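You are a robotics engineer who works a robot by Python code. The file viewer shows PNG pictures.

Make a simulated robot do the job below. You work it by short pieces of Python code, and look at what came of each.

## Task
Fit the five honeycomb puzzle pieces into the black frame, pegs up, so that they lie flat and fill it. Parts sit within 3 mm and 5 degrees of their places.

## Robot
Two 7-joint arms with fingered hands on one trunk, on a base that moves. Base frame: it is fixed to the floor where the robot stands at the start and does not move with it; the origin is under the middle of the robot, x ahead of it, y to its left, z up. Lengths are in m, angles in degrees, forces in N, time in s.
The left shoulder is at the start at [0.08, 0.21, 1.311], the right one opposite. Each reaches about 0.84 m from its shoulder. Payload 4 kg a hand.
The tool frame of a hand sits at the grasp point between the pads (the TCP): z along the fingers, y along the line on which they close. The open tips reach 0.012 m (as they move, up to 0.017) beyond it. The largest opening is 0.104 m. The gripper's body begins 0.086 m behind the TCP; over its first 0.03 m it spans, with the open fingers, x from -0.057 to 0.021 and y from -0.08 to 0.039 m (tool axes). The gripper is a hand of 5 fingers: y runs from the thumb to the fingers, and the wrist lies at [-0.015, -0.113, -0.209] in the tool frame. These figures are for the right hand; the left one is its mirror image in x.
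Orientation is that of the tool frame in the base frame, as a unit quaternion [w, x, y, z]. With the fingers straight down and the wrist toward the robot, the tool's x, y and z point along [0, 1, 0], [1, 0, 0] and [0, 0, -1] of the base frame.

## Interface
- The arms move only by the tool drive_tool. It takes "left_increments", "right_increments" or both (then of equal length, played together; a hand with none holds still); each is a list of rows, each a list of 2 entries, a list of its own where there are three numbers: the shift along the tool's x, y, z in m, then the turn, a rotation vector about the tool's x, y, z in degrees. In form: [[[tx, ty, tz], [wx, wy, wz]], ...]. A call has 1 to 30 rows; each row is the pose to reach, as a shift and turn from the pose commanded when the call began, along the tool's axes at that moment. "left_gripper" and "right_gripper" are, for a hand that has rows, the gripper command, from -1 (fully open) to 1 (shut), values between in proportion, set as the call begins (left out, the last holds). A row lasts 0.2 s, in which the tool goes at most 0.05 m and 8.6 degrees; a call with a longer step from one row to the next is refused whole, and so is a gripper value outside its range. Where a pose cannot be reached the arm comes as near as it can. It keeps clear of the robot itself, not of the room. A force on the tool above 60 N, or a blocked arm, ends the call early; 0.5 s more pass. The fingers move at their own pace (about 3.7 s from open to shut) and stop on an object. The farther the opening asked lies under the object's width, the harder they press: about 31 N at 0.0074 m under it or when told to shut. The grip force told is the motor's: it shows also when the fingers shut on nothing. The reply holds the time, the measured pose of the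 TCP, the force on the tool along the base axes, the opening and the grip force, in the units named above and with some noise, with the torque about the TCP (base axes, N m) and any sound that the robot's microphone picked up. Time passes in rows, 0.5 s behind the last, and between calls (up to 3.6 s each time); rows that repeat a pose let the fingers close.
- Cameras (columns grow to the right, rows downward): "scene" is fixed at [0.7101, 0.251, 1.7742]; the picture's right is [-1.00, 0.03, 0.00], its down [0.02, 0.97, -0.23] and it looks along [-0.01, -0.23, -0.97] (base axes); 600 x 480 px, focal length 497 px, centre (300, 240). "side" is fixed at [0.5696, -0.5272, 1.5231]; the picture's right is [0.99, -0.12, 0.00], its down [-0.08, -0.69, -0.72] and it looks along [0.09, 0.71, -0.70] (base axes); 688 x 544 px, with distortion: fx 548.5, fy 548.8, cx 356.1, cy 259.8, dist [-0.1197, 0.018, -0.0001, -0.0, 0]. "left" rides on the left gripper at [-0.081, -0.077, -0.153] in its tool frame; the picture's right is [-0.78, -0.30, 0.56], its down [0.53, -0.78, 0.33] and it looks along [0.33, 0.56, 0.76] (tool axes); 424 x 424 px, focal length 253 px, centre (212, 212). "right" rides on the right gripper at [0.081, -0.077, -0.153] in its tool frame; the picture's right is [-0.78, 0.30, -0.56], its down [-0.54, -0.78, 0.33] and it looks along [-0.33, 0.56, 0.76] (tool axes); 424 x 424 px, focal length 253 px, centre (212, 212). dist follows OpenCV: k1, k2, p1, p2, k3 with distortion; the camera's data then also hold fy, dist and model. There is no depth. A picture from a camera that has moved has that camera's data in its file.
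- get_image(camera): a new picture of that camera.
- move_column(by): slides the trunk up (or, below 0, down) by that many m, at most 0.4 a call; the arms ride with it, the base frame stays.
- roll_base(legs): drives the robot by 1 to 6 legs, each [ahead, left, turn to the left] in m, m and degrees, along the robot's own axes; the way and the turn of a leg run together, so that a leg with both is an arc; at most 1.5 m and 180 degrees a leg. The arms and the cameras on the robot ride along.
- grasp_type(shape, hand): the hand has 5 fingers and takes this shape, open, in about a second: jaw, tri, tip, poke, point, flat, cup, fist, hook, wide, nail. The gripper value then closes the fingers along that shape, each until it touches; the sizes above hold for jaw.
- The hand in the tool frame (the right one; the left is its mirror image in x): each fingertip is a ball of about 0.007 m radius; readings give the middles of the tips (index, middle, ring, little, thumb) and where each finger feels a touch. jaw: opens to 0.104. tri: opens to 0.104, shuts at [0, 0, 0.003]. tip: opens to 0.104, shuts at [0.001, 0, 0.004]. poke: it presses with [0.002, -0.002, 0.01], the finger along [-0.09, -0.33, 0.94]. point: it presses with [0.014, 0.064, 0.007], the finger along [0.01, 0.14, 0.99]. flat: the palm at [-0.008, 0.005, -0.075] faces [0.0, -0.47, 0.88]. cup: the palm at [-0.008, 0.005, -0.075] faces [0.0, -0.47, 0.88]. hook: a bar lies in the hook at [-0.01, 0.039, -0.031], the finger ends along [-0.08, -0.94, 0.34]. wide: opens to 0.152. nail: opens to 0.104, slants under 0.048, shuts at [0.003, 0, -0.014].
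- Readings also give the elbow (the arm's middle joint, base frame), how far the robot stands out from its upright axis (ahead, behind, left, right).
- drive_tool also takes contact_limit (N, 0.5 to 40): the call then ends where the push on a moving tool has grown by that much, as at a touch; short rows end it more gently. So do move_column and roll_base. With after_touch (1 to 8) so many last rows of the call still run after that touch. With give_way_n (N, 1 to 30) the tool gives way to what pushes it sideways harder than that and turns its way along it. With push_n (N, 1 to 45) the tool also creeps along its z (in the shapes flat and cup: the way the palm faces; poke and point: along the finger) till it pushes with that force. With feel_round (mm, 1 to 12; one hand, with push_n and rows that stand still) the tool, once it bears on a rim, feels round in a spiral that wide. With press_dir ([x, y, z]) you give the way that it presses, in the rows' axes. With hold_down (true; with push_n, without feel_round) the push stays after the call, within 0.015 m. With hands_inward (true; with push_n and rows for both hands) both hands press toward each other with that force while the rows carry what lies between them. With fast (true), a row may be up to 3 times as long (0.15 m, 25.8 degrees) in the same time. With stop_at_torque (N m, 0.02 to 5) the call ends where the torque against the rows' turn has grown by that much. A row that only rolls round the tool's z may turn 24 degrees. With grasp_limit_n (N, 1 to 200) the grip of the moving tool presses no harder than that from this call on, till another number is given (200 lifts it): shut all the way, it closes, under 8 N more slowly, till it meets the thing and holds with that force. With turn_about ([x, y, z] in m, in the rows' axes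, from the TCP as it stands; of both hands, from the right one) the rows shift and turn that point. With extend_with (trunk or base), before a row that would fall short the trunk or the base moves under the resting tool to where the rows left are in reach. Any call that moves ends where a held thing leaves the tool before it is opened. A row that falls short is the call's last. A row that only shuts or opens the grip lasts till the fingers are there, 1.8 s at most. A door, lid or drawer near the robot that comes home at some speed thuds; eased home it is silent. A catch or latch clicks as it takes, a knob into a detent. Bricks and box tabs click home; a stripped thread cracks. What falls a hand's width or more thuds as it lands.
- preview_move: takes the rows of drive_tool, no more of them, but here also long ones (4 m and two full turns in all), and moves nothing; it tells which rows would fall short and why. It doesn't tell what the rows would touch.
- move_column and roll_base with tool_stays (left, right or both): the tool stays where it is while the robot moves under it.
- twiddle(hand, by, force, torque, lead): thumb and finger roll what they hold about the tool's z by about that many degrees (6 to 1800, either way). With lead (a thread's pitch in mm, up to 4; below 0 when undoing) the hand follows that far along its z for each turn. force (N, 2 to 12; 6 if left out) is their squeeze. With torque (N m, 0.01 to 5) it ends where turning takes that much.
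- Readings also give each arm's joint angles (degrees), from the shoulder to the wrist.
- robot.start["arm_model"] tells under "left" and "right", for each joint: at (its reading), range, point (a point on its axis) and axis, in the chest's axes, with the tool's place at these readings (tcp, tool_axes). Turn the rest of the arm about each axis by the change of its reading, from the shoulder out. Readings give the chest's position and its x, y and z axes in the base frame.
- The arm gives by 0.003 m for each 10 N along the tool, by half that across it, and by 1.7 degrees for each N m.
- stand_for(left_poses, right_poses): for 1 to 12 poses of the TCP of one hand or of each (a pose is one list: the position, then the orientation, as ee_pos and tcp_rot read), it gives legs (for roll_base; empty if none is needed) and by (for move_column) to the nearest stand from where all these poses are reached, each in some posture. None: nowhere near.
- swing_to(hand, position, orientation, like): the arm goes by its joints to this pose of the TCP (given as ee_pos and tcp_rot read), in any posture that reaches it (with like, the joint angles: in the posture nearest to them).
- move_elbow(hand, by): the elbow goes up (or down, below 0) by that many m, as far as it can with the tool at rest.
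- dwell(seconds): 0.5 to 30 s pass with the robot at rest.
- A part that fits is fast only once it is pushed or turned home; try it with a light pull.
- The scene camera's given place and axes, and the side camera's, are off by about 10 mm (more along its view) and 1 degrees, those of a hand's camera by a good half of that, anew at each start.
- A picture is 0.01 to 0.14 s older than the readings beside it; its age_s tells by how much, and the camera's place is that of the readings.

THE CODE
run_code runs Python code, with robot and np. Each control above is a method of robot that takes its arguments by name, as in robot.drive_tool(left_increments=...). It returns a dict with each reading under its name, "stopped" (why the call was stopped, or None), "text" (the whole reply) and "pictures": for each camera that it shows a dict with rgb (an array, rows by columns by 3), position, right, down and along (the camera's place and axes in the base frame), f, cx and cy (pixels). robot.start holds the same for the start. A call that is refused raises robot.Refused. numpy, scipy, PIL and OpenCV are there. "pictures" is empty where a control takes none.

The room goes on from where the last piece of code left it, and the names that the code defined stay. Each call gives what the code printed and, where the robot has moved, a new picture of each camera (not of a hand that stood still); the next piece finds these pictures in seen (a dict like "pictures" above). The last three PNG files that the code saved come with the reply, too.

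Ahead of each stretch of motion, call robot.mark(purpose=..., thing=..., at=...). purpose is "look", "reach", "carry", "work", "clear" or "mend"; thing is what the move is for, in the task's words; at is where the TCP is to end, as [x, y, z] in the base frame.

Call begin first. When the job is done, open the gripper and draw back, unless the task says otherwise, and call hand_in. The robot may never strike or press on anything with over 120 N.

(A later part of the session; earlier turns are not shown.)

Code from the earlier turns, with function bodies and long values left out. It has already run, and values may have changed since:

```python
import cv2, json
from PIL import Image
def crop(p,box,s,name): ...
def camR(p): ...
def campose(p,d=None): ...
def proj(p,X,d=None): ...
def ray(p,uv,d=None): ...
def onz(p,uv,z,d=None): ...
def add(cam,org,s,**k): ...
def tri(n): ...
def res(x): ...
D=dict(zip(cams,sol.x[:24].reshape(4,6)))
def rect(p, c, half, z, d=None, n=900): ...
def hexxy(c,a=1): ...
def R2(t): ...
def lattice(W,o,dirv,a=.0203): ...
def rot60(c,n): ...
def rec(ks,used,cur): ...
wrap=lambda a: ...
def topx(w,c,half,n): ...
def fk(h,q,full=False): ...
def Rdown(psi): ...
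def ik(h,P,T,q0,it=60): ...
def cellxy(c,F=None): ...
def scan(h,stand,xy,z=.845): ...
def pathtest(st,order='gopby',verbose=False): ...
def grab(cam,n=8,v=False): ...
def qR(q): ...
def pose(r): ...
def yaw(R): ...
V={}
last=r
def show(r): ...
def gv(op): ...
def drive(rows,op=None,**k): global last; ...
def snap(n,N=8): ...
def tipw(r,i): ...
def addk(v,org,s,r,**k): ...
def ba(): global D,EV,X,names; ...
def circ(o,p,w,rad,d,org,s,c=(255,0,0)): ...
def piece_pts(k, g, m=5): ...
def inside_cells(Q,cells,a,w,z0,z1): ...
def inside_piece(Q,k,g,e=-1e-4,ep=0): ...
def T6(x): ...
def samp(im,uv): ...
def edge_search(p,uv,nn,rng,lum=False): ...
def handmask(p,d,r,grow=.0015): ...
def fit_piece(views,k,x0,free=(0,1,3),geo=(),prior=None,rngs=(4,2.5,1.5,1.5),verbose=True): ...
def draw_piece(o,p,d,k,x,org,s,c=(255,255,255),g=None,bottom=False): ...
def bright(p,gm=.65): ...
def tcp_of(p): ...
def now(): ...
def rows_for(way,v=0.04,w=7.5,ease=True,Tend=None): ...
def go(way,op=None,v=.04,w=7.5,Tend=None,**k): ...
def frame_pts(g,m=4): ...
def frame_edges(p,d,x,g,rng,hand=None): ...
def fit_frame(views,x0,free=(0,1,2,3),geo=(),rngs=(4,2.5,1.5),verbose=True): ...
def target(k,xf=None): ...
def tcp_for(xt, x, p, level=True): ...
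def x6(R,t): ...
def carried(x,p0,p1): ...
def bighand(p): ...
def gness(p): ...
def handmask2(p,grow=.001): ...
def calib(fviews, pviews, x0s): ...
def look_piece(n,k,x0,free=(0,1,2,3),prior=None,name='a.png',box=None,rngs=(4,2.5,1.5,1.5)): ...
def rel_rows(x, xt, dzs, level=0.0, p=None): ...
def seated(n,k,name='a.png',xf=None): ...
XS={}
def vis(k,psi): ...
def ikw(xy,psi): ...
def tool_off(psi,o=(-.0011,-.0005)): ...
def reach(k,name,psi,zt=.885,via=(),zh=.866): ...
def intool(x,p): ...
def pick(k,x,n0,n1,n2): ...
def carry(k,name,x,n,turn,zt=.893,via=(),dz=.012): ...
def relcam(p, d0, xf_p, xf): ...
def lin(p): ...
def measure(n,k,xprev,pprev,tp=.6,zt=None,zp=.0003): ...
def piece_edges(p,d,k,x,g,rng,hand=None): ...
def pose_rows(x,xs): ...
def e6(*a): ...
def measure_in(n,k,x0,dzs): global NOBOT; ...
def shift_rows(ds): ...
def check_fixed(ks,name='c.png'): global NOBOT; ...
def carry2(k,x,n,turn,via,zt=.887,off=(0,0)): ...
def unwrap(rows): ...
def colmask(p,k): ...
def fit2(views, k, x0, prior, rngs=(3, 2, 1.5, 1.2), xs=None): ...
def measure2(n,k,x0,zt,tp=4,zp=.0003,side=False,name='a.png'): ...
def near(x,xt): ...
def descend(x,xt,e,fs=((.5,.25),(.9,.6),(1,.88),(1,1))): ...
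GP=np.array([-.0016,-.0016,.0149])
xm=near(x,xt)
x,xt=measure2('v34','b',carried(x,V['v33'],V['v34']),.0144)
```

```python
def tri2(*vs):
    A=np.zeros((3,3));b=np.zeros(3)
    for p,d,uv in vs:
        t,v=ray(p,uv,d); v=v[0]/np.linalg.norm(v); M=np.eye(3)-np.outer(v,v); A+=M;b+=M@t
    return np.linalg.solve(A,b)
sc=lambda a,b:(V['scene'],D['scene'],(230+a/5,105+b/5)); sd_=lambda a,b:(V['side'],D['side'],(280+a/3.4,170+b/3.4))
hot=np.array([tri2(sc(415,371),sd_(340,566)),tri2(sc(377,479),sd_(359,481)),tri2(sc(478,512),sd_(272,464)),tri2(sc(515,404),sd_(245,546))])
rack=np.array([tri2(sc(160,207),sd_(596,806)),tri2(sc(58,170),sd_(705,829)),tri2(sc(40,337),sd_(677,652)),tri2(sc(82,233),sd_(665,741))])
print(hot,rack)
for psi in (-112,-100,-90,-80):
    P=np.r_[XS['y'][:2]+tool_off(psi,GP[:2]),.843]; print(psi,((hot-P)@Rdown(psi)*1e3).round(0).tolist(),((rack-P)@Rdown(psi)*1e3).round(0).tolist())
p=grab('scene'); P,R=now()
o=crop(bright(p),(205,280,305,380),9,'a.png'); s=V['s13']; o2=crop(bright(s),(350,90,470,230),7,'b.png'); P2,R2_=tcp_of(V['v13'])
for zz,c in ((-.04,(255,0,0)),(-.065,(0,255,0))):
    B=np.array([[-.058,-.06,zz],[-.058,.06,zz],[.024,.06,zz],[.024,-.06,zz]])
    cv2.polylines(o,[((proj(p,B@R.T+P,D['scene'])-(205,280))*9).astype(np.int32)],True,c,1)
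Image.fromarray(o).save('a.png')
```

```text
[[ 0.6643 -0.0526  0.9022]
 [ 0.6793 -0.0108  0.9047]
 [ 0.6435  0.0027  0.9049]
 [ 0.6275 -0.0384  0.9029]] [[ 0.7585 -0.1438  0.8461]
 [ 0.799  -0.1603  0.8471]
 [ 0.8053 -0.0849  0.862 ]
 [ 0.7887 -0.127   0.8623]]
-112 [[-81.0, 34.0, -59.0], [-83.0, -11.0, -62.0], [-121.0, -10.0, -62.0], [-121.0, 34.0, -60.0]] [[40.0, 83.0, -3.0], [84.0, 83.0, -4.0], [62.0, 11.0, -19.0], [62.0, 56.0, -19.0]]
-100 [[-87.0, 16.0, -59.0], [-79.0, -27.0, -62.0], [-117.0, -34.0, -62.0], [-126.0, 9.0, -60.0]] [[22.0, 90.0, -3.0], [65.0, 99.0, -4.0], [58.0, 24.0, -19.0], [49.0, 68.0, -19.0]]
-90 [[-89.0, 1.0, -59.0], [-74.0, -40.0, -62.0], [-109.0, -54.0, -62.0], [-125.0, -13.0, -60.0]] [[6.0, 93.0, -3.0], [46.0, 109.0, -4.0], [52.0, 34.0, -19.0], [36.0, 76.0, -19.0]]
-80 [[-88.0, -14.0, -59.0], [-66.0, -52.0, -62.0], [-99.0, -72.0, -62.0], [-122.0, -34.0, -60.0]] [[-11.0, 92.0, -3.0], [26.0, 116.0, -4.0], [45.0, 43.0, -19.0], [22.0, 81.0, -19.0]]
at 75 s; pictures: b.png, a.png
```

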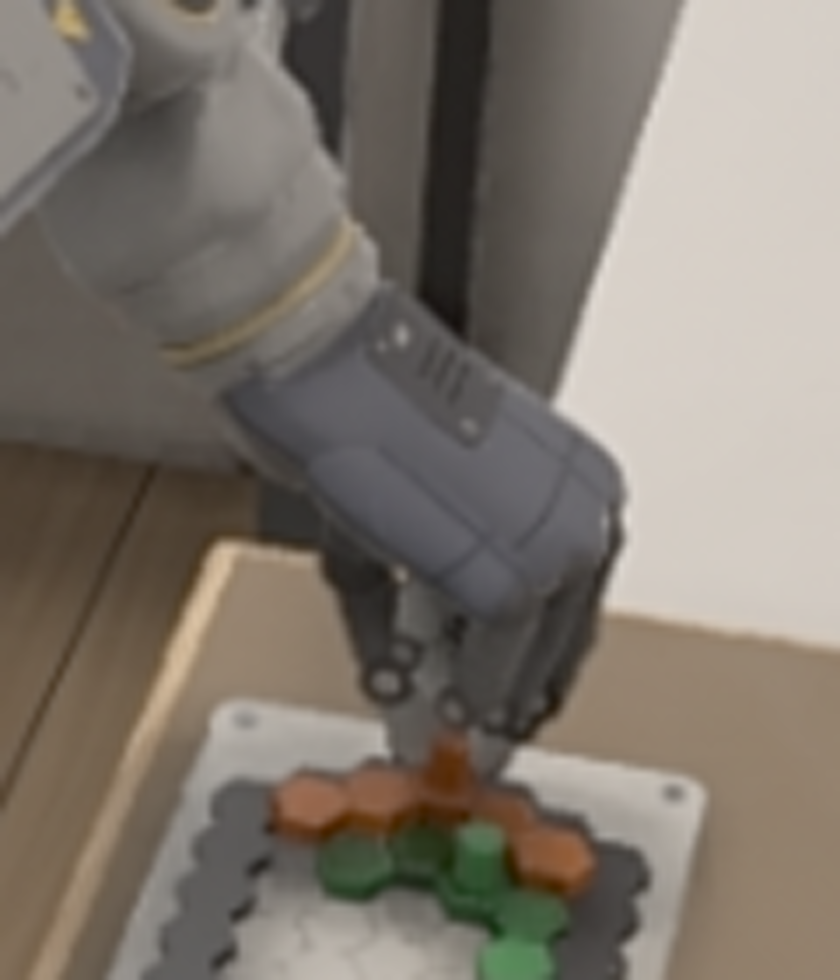

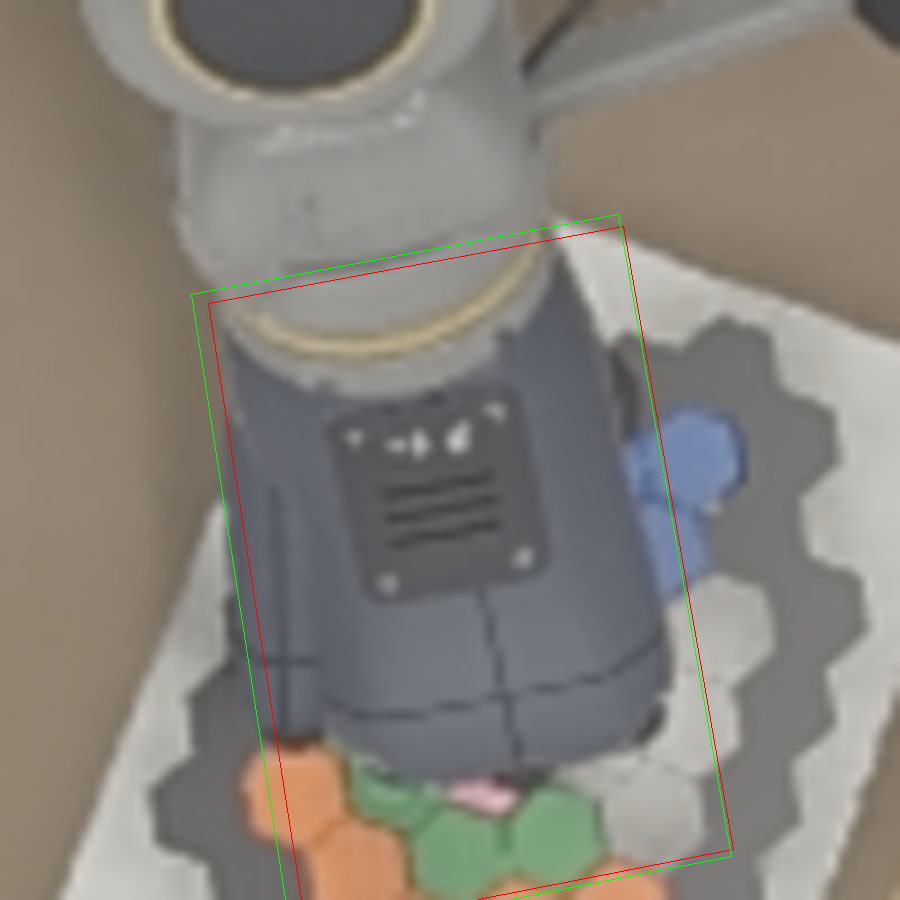

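```python
robot.mark(purpose='clear',thing='blue puzzle piece',at=[0.756,0.236,0.88])
drive([[[0,0,0],[0,0,0]]],op=0.022)
placed=['g','o','p','b']
rows,at=reach('y','yellow',-95,zt=.925,via=[(.765,.09,.94,0)]); rows=unwrap(rows)
if len(rows)>30:
    P,R=now(); xy=XS['y'][:2]+tool_off(-95,GP[:2])
    rows=unwrap(rows_for([(P[0],P[1],.877,yaw(R)-2),(.765,.09,.94,0),(xy[0],xy[1],.92,-88),(xy[0],xy[1],.866,-95)],v=np.array([.015,.035,.035,.018]),w=8.1))
pv=robot.preview_move(right_increments=rows); print(len(rows),pv['text'][:300])
if pv['text'].startswith('every row'):
    robot.mark(purpose='reach',thing='yellow puzzle piece',at=at)
    drive(rows); snap('v35'); xy_=look_piece('v35','y',XS['y'],rngs=(6,4,3,2,1.5))
_=check_fixed(placed)
```

```text
stop None | P [0.7571 0.2354 0.8483] yaw 98.60 z [-0.006  -0.0005 -1.    ] F [-0.3, 0.3, -0.1] open 0.0205 grip 0.1 q [20.0, 14.1, -18.9, 69.3, 41.9, -81.8, -90.9]
29 every row is in reach
right fingertips at the last pose, as now bent (base frame): [[0.751, -0.07, 0.861], [0.745, -0.047, 0.913], [0.729, -0.043, 0.921], [0.717, -0.042, 0.928], [0.755, -0.033, 0.862]]
stop None | P [ 0.7541 -0.0504  0.8641] yaw -94.93 z [-0.008   0.0003 -1.    ] F [-0.4, -0.3, -0.1] open 0.0203 grip 0.1 q [38.6, 5.5, -24.6, 82.0, -34.4, -91.3, 96.3]
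y xyz [ 0.7522 -0.0489  0.8292] yaw,tilt [-134.82    0.      0.  ] n 77 med 0.09 {}
  peg foot in tool frame (mm) [-1.   -2.91 35.71]
g [-0.02  0.56  0.  ] 0.0 [0. 0.] [100]
g [0.55 1.45 0.  ] 1.46 [0. 0.] [29]
g [-0.09  0.54  0.93] 0.01 [ 0.25 -1.08] [104, 29]
o [-0.36  0.09  0.  ] 0.53 [0. 0.] [84]
o [-1.25  1.87  0.  ] 1.57 [0. 0.] [41]
o [-0.5   0.01  1.55] 0.43 [-2.99 -1.55] [74, 42]
p [0.39 0.7  0.  ] 0.07 [0. 0.] [97]
p [0.61 2.44 0.  ] 0.68 [0. 0.] [15]
p [0.27 0.75 1.79] -0.03 [-1.65  1.81] [78, 14]
b [0.59 0.01 0.  ] -0.07 [0. 0.] [111]
b [0.85 1.02 0.  ] -0.53 [0. 0.] [56]
b [ 0.54 -0.02  0.73] -0.21 [-1.45 -1.2 ] [110, 59]
at 84 s; pictures: scene, right, side, a.png, c.png
```

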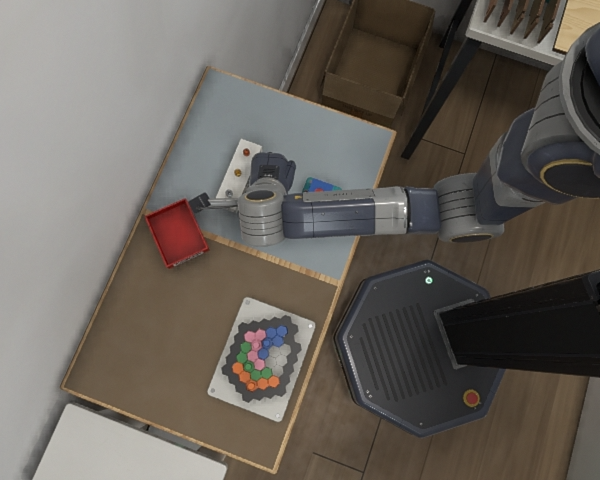

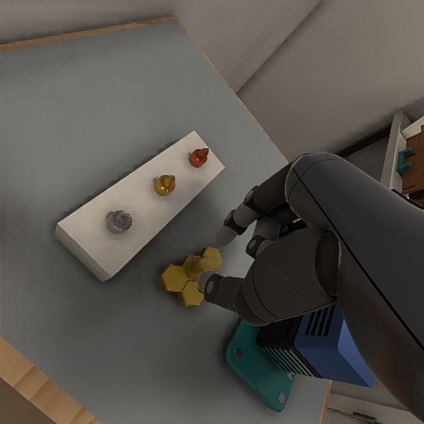

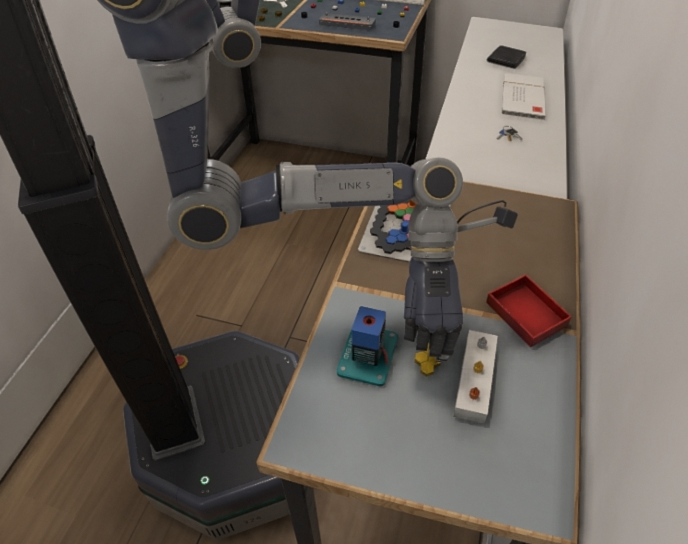

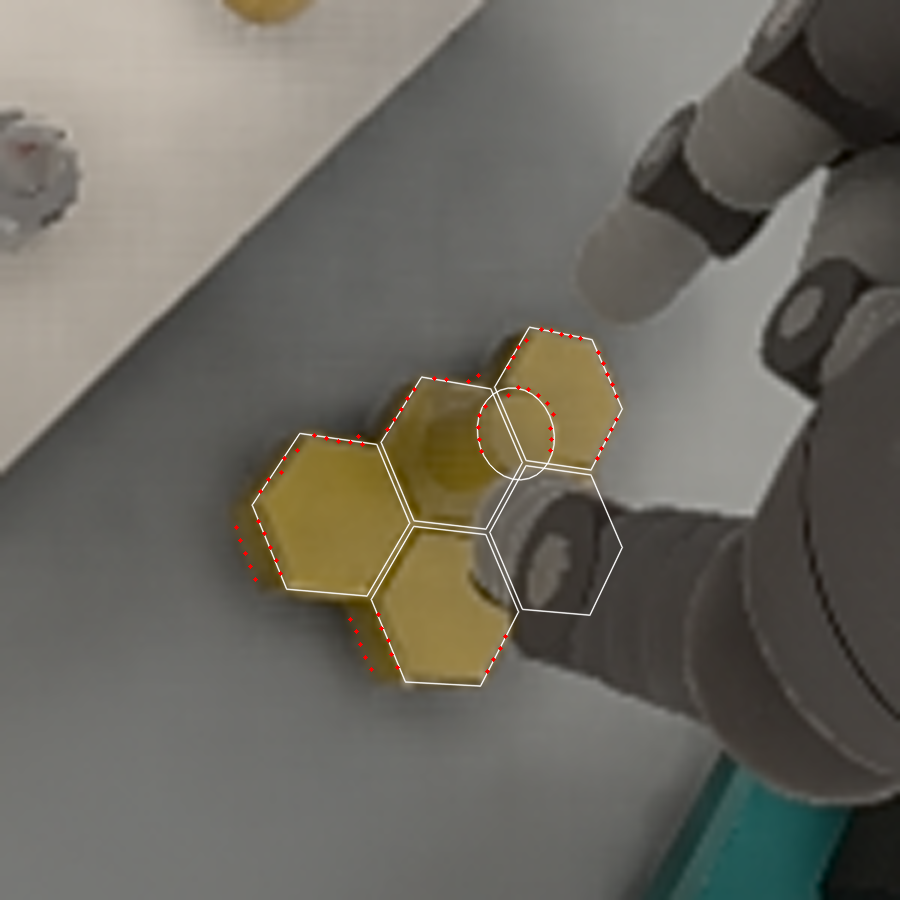

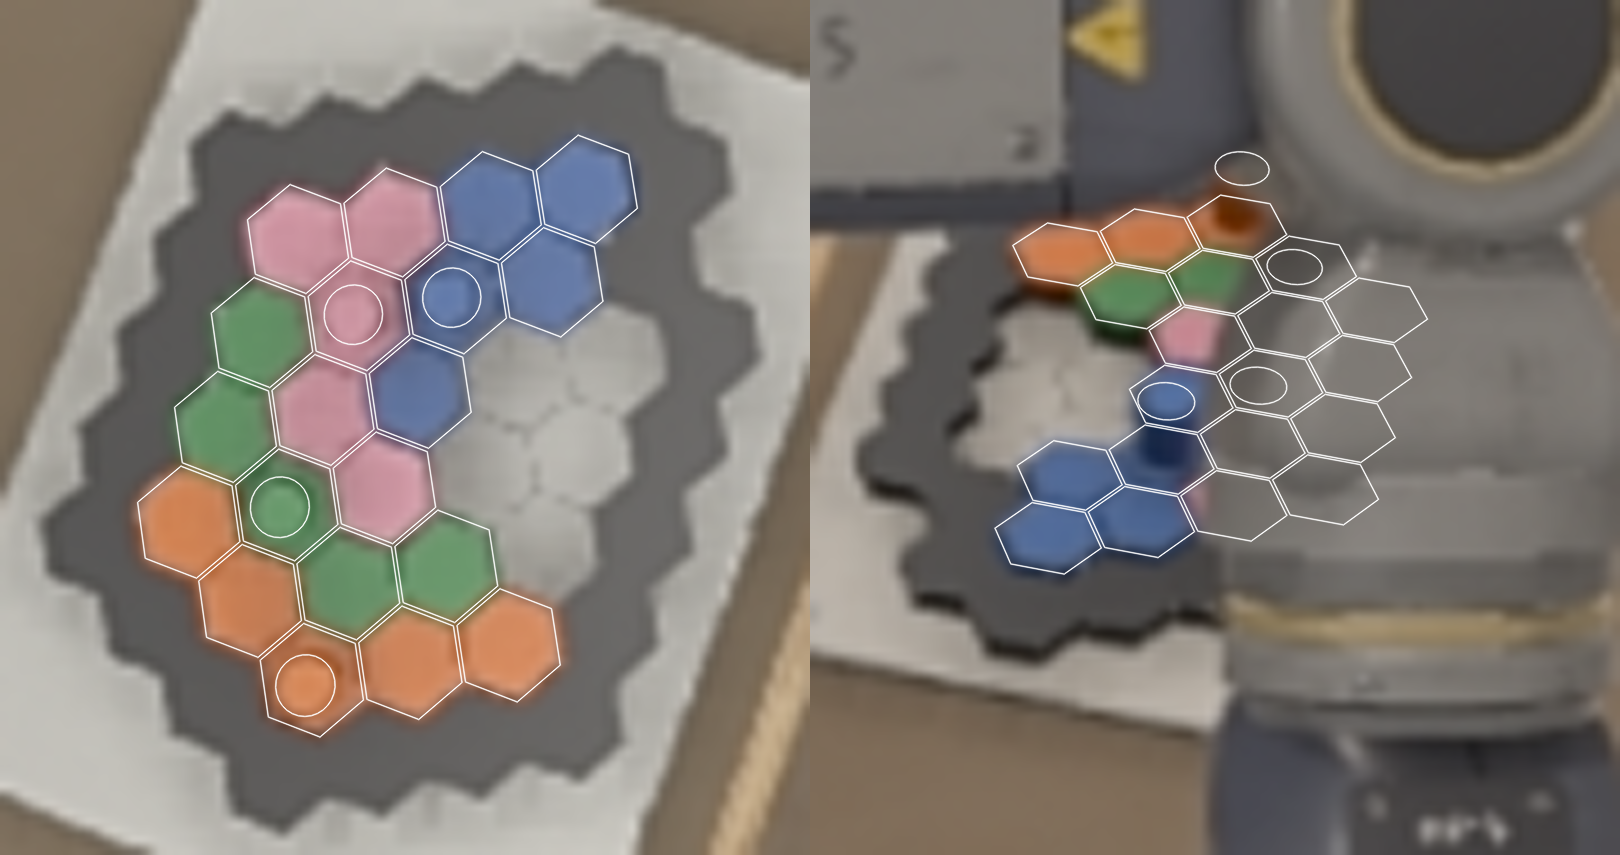

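```python
print(last['right_fingertips'])
GP=np.array([-.0013,-.0012,.0149])
xy_=pick('y',xy_,'v35','v36','v37')
```

```text
[[-0.0002, 0.0182, 0.0047], [-0.009, -0.0042, -0.0472], [-0.0247, -0.0074, -0.0542], [-0.036, -0.0081, -0.062], [0.0003, -0.0191, 0.003]]
stop None | P [ 0.7537 -0.0491  0.8446] yaw -94.93 z [-0.008   0.0003 -1.    ] F [-0.2, 0.8, 0.7] open 0.0203 grip 0.1 q [38.1, 5.6, -24.6, 78.1, -34.4, -88.5, 98.9]
y xyz [ 0.7522 -0.0493  0.828 ] yaw,tilt [-135.26    0.      0.  ] n 60 med 0.06 {}
  peg foot in tool frame (mm) [-0.58 -0.94 15.81]
stop None | P [ 0.7538 -0.0491  0.8443] yaw -94.93 z [-0.008   0.0003 -1.    ] F [0.0, 0.6, 0.2] open 0.0072 grip 10.2 q [38.1, 5.5, -24.6, 78.1, -34.4, -88.4, 98.9]
[[0.0021, 0.0106, 0.0039], [-0.0089, -0.0035, -0.0559], [-0.0258, -0.0058, -0.0634], [-0.0366, -0.0067, -0.0686], [0.0001, -0.0112, 0.0035]] [[0.0016, 0.0068, 0.0031], None, None, None, [0.0012, -0.0056, 0.0037]]
y xyz [ 0.7531 -0.0486  0.8297] yaw,tilt [-133.43    0.32    0.05] n 61 med 0.07 {}
  peg foot in tool frame (mm) [ 0.14 -1.61 13.86]
at 86 s; pictures: scene, right, side, b.png, a.png
```

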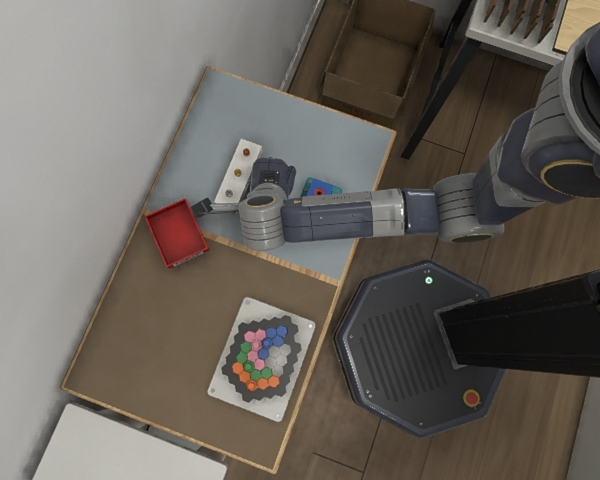

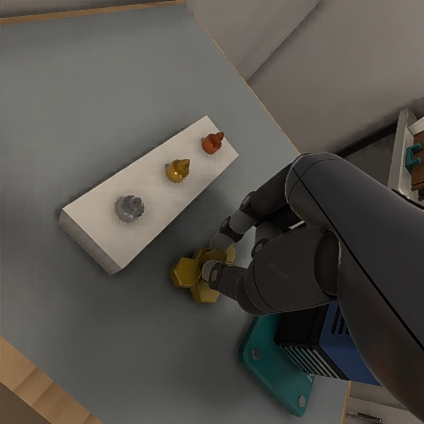

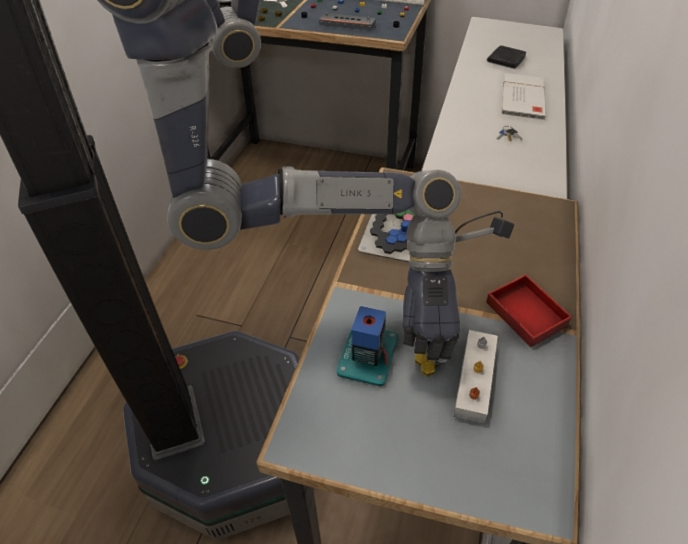

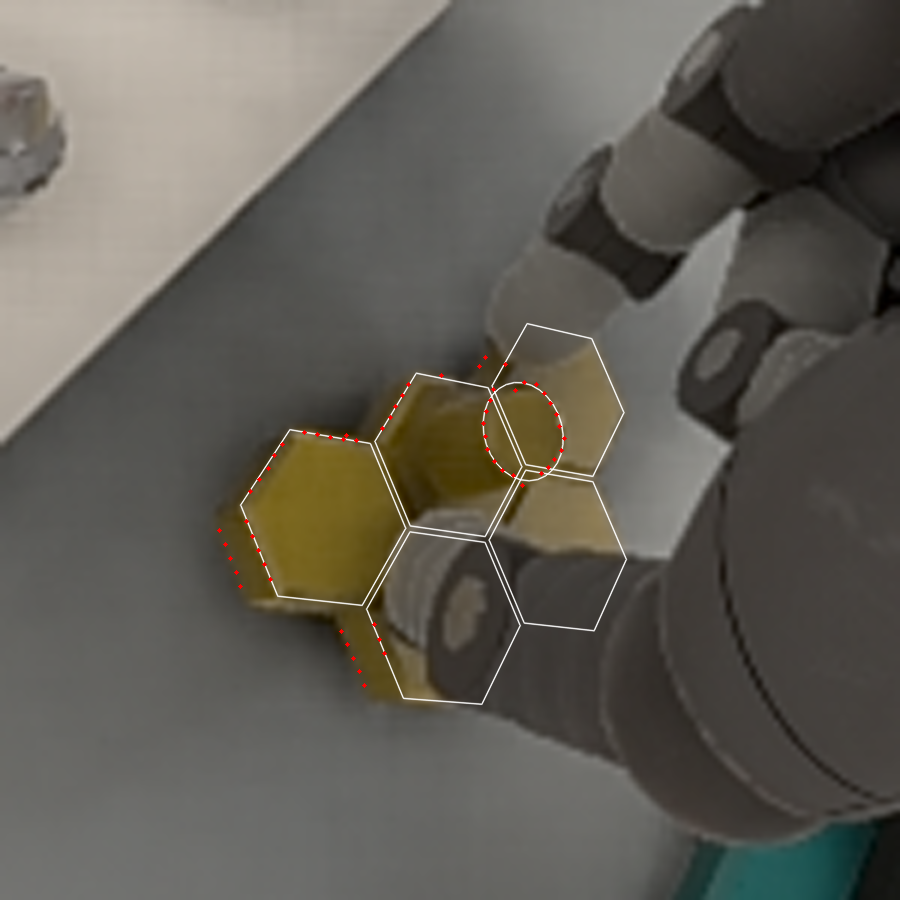

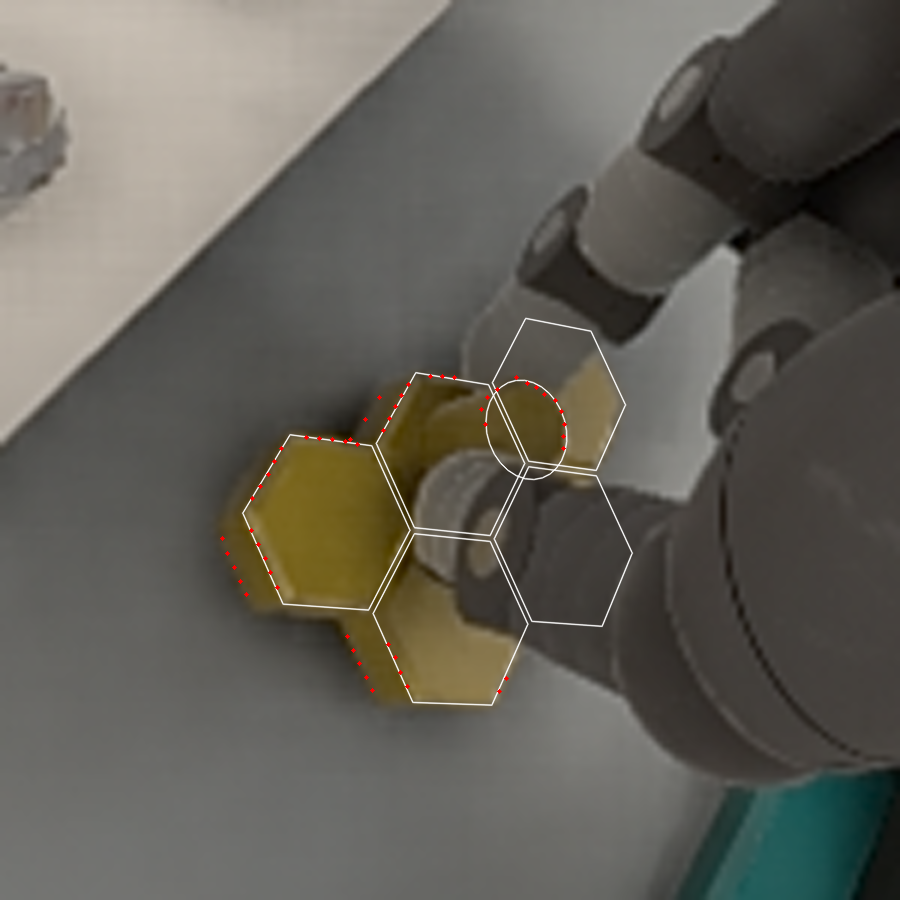

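```python
_cm=colmask
def colmask(p,k):
    if k!='y': return _cm(p,k)
    h,s,v=cv2.split(cv2.cvtColor(p['f32']/255,cv2.COLOR_RGB2HSV)); return (h>38)&(h<62)&(s>.36)
xy_=look_piece('v37','y',xy_,free=range(6),prior=[.003,.003,.003,.1,.01,.01],name='b.png')
rows,Pt,y1=carry2('y',xy_,'v37',201,[(.754,-.045,.925,.07),(.755,.08,.94,.45)],zt=.883,off=(-.001,0))
rows=unwrap(rows); pv=robot.preview_move(right_increments=rows); print(len(rows),Pt,y1,pv['text'][:200])
if pv['text'].startswith('every row'):
    robot.mark(purpose='carry',thing='yellow puzzle piece',at=Pt.tolist())
    drive(rows); snap('v38'); x=look_piece('v38','y',carried(xy_,V['v37'],V['v38']),free=(0,1,3,4,5))
    measure2('v38','y',x,.0145,zp=.002); x,xt=measure2('v38','y',x,.0145)
```

```text
y xyz [ 0.753  -0.0486  0.8293] yaw,tilt [-133.69    1.24   -0.08] n 68 med 0.06 {}
  peg foot in tool frame (mm) [ 0.02 -1.63 14.17]
28 [0.7312 0.2701 0.8468] 106.37306802076962 every row is in reach
right fingertips at the last pose, as now bent (base frame): [[0.728, 0.279, 0.88], [0.741, 0.269, 0.94], [0.758, 0.271, 0.947], [0.769, 0.274, 0.953], [0.736, 0.259, 0.881]]
stop None | P [0.7327 0.2715 0.883 ] yaw 106.10 z [ 0.0113  0.0056 -0.9999] F [0.0, 0.6, -0.3] open 0.0072 grip 9.6 q [14.0, 13.3, -18.8, 77.3, 41.3, -87.3, -87.9]
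y xyz [0.7326 0.2702 0.8688] yaw,tilt [65.75 -0.93  0.94] n 65 med 0.04 {}
  peg foot in tool frame (mm) [ 0.74 -1.49 14.16]
v38 ERR mm [-0.13  3.03 35.06] yaw -1.74 tilt [-0.9   0.49] b [ 0.12 -0.02] intool [ 0.33 -1.09 15.1 ] sd [0.27 0.38 0.7 ] [0.31 0.38 0.52]
v38 ERR mm [-0.29  2.73 35.59] yaw -1.73 tilt [-0.99  0.64] b [ 0.08 -0.06] intool [ 0.56 -1.33 14.56] sd [0.13 0.16 0.28] [0.3  0.35 0.51]
at 92 s; pictures: scene, right, side, b.png, a.png
```

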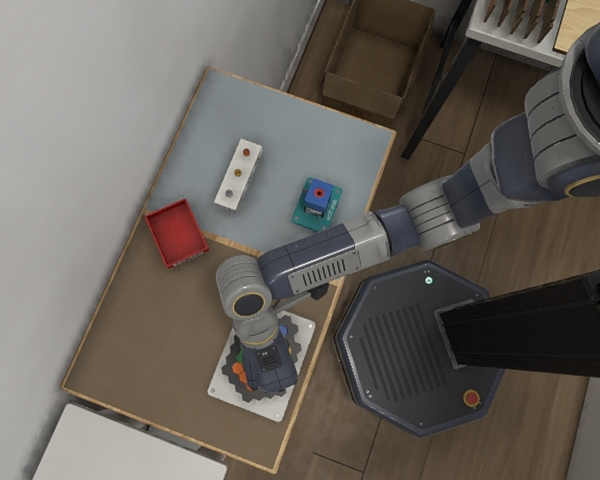

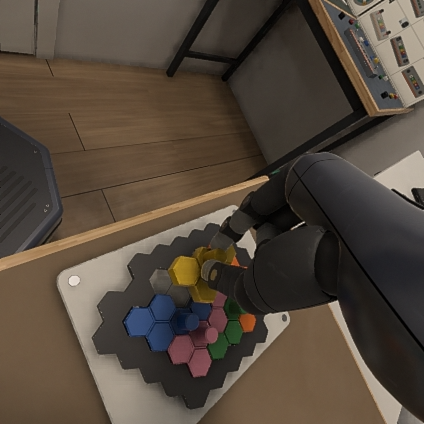

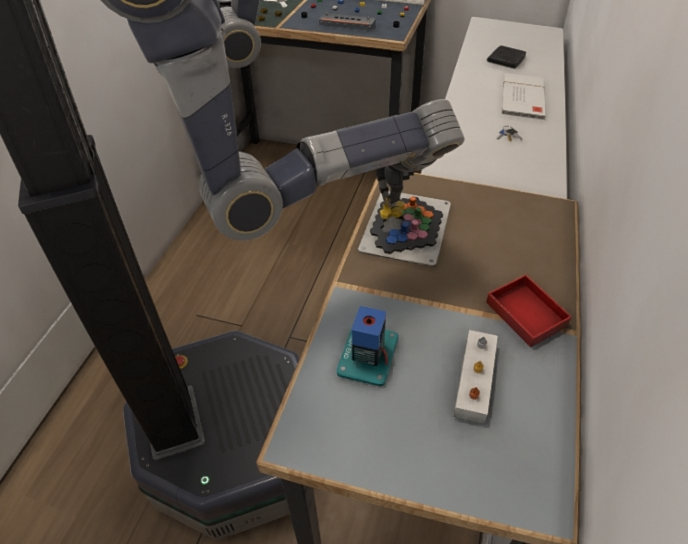

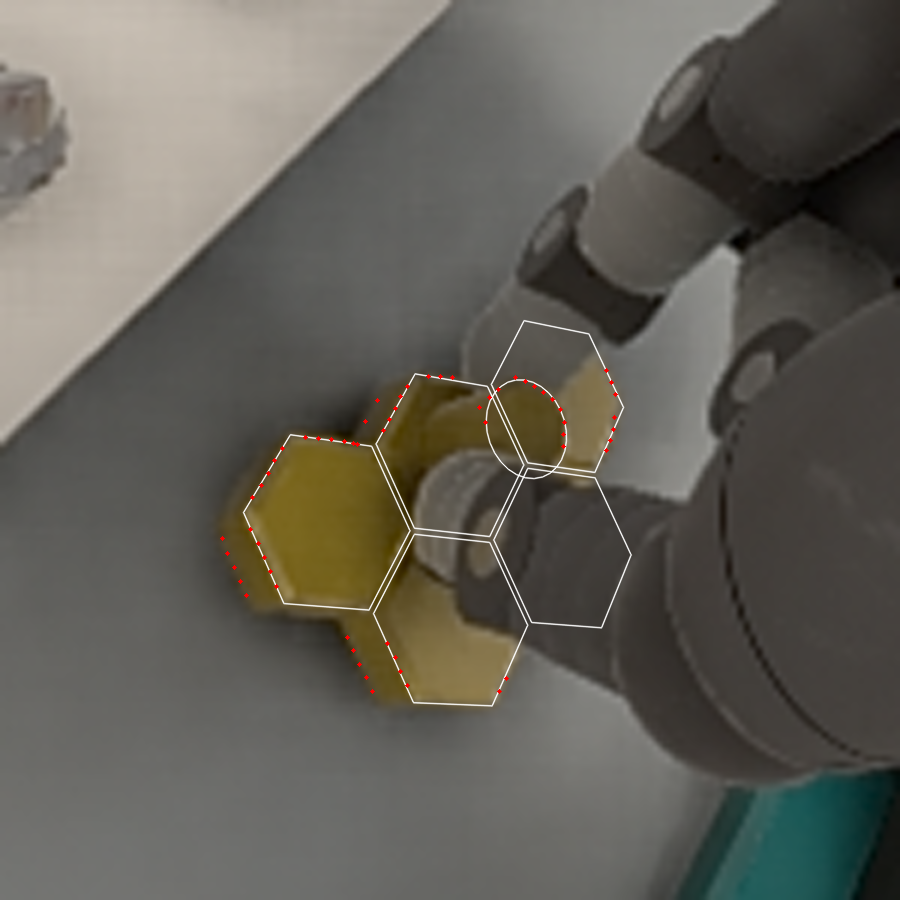

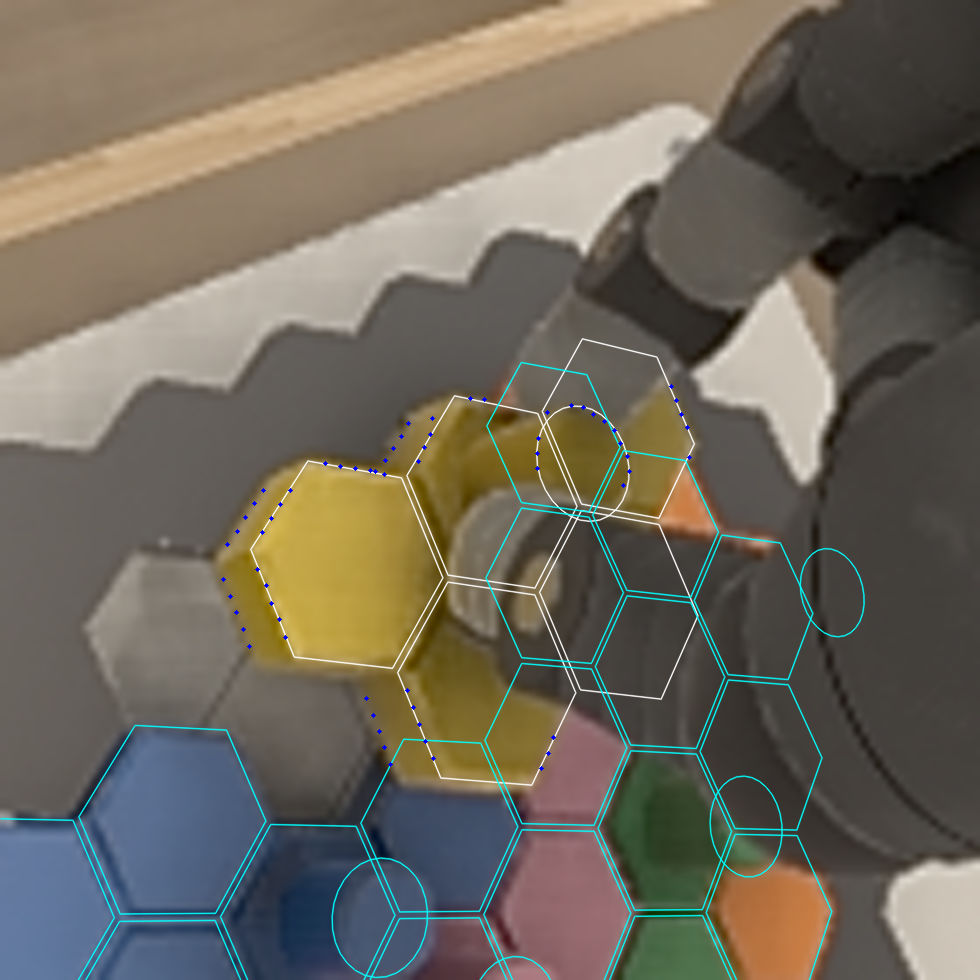

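```python
drive(descend(x,xt,e6(.2,-.1,9.8,0,-.3,.3)))
snap('v39'); x,xt=measure2('v39','y',carried(x,V['v38'],V['v39']),.0146)
```

```text
stop None | P [0.7331 0.267  0.8578] yaw 107.95 z [ 0.0162  0.0127 -0.9998] F [0.1, 0.4, -0.4] open 0.0072 grip 10.1 q [14.2, 13.5, -18.7, 71.9, 41.9, -84.4, -93.4]
v39 ERR mm [-0.25 -1.03  9.1 ] yaw 0.29 tilt [-0.71  0.53] b [ 0.19 -0.03] intool [ 0.61 -1.47 14.51] sd [0.12 0.18 0.28] [0.31 0.61 0.46]
at 94 s; pictures: scene, right, side, a.png
```

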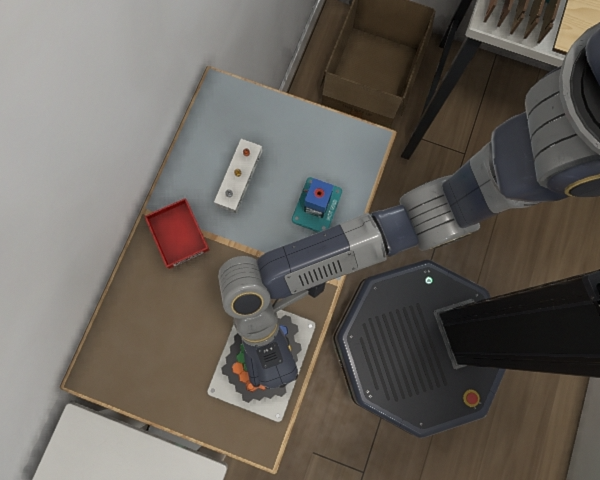

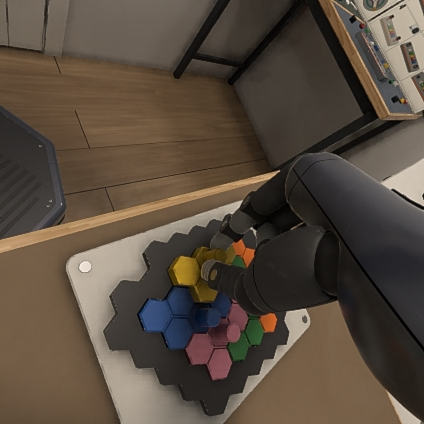

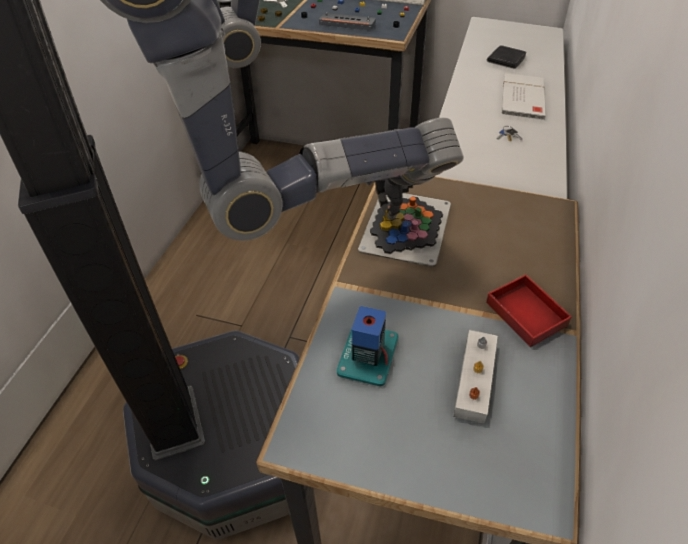

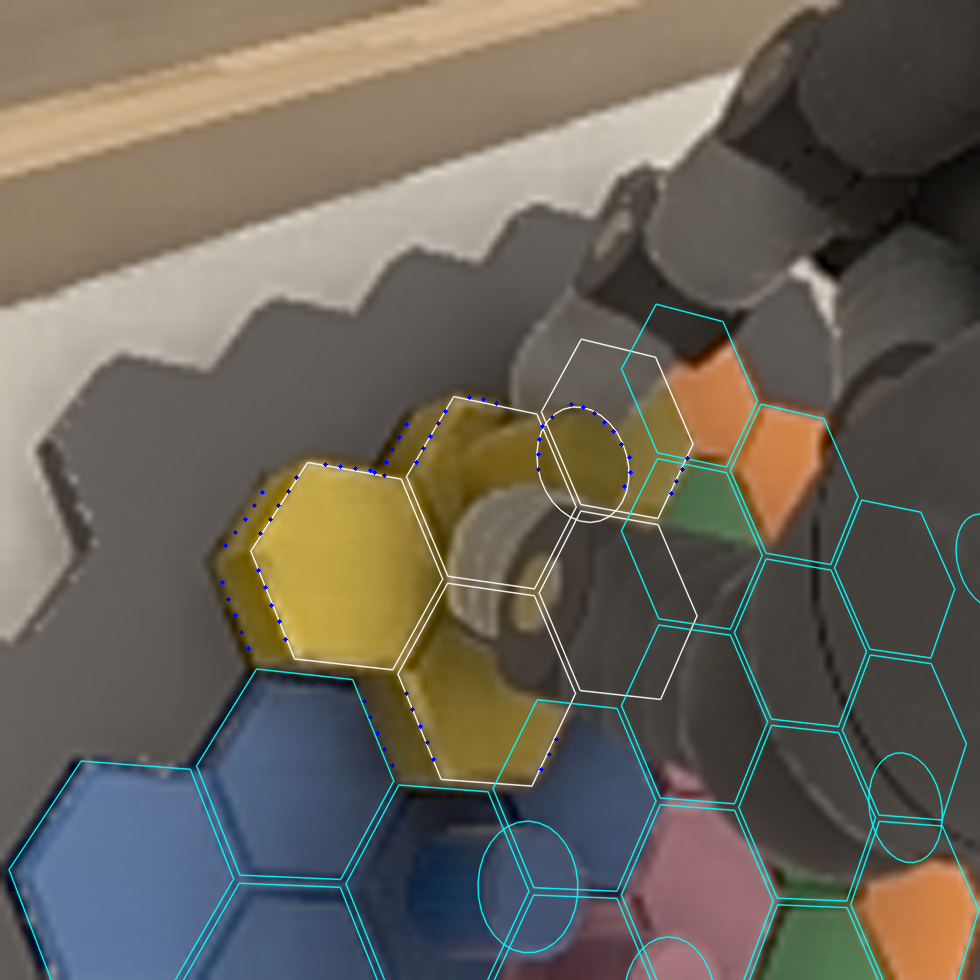

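```python
drive(shift_rows([(.4,.75,-.3),(.4,.75,-1.5),(.4,.75,-2.7)]),contact_limit=3)
snap('v40'); NOBOT=True; x,xt=measure2('v40','y',carried(x,V['v39'],V['v40']),.0146,tp=1); NOBOT=False
```

```text
stop None | P [0.733  0.2684 0.8549] yaw 107.95 z [ 0.0162  0.0127 -0.9998] F [-0.2, 0.9, -1.1] open 0.0072 grip 10.2 q [14.1, 13.6, -18.7, 71.3, 42.0, -84.0, -93.7]
v40 ERR mm [-0.   -0.32  6.59] yaw 0.23 tilt [-0.58  0.37] b [ 0.11 -0.14] intool [ 0.69 -1.36 14.52] sd [0.15 0.24 0.29] [0.36 0.61 0.45]
at 95 s; pictures: scene, side, a.png
```

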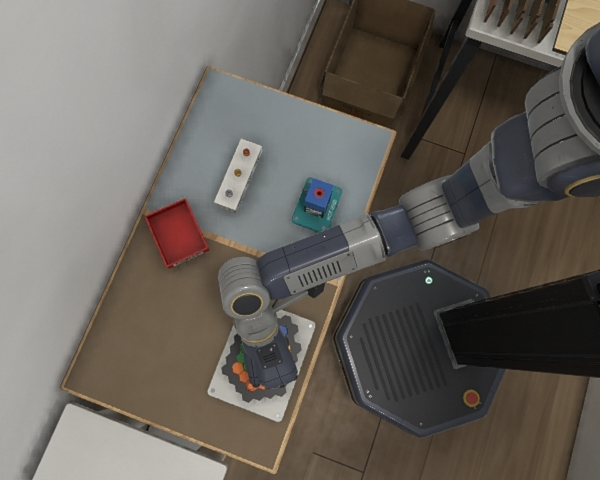

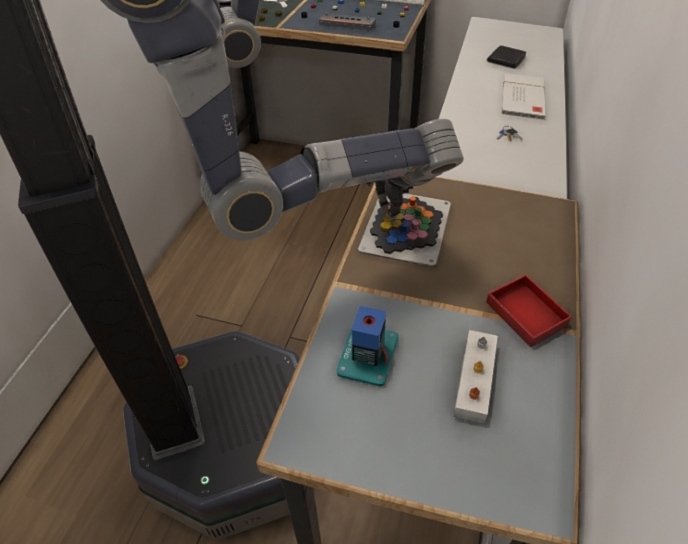

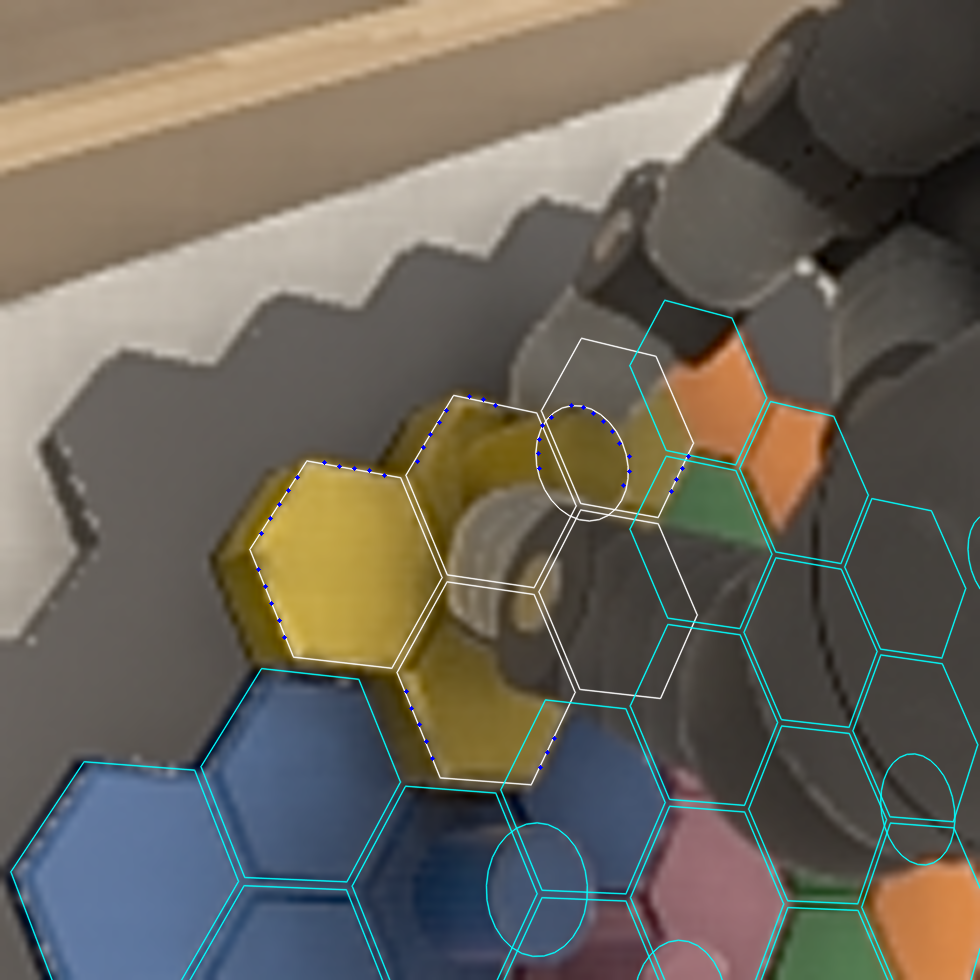

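```python
drive(shift_rows([(.4,.3,-.6),(.4,.3,-2.2),(.4,.3,-4),(.35,.3,-5.7),(.3,.3,-7.0)]),contact_limit=3)
snap('v41'); NOBOT=True; x,xt=measure2('v41','y',carried(x,V['v40'],V['v41']),.0146); NOBOT=False
```

```text
stop None | P [0.7334 0.2681 0.8476] yaw 107.95 z [ 0.0162  0.0127 -0.9998] F [0.8, 0.5, 0.7] open 0.0072 grip 9.7 q [14.0, 13.7, -18.7, 70.0, 42.1, -83.0, -94.5]
v41 ERR mm [ 0.33 -0.23  0.02] yaw 0.13 tilt [-0.1  -0.79] b [ 0.19 -0.03] intool [ 0.5  -1.29 14.5 ] sd [0.15 0.22 0.29] [0.29 0.36 0.59]
at 97 s; pictures: scene, right, side, a.png
```

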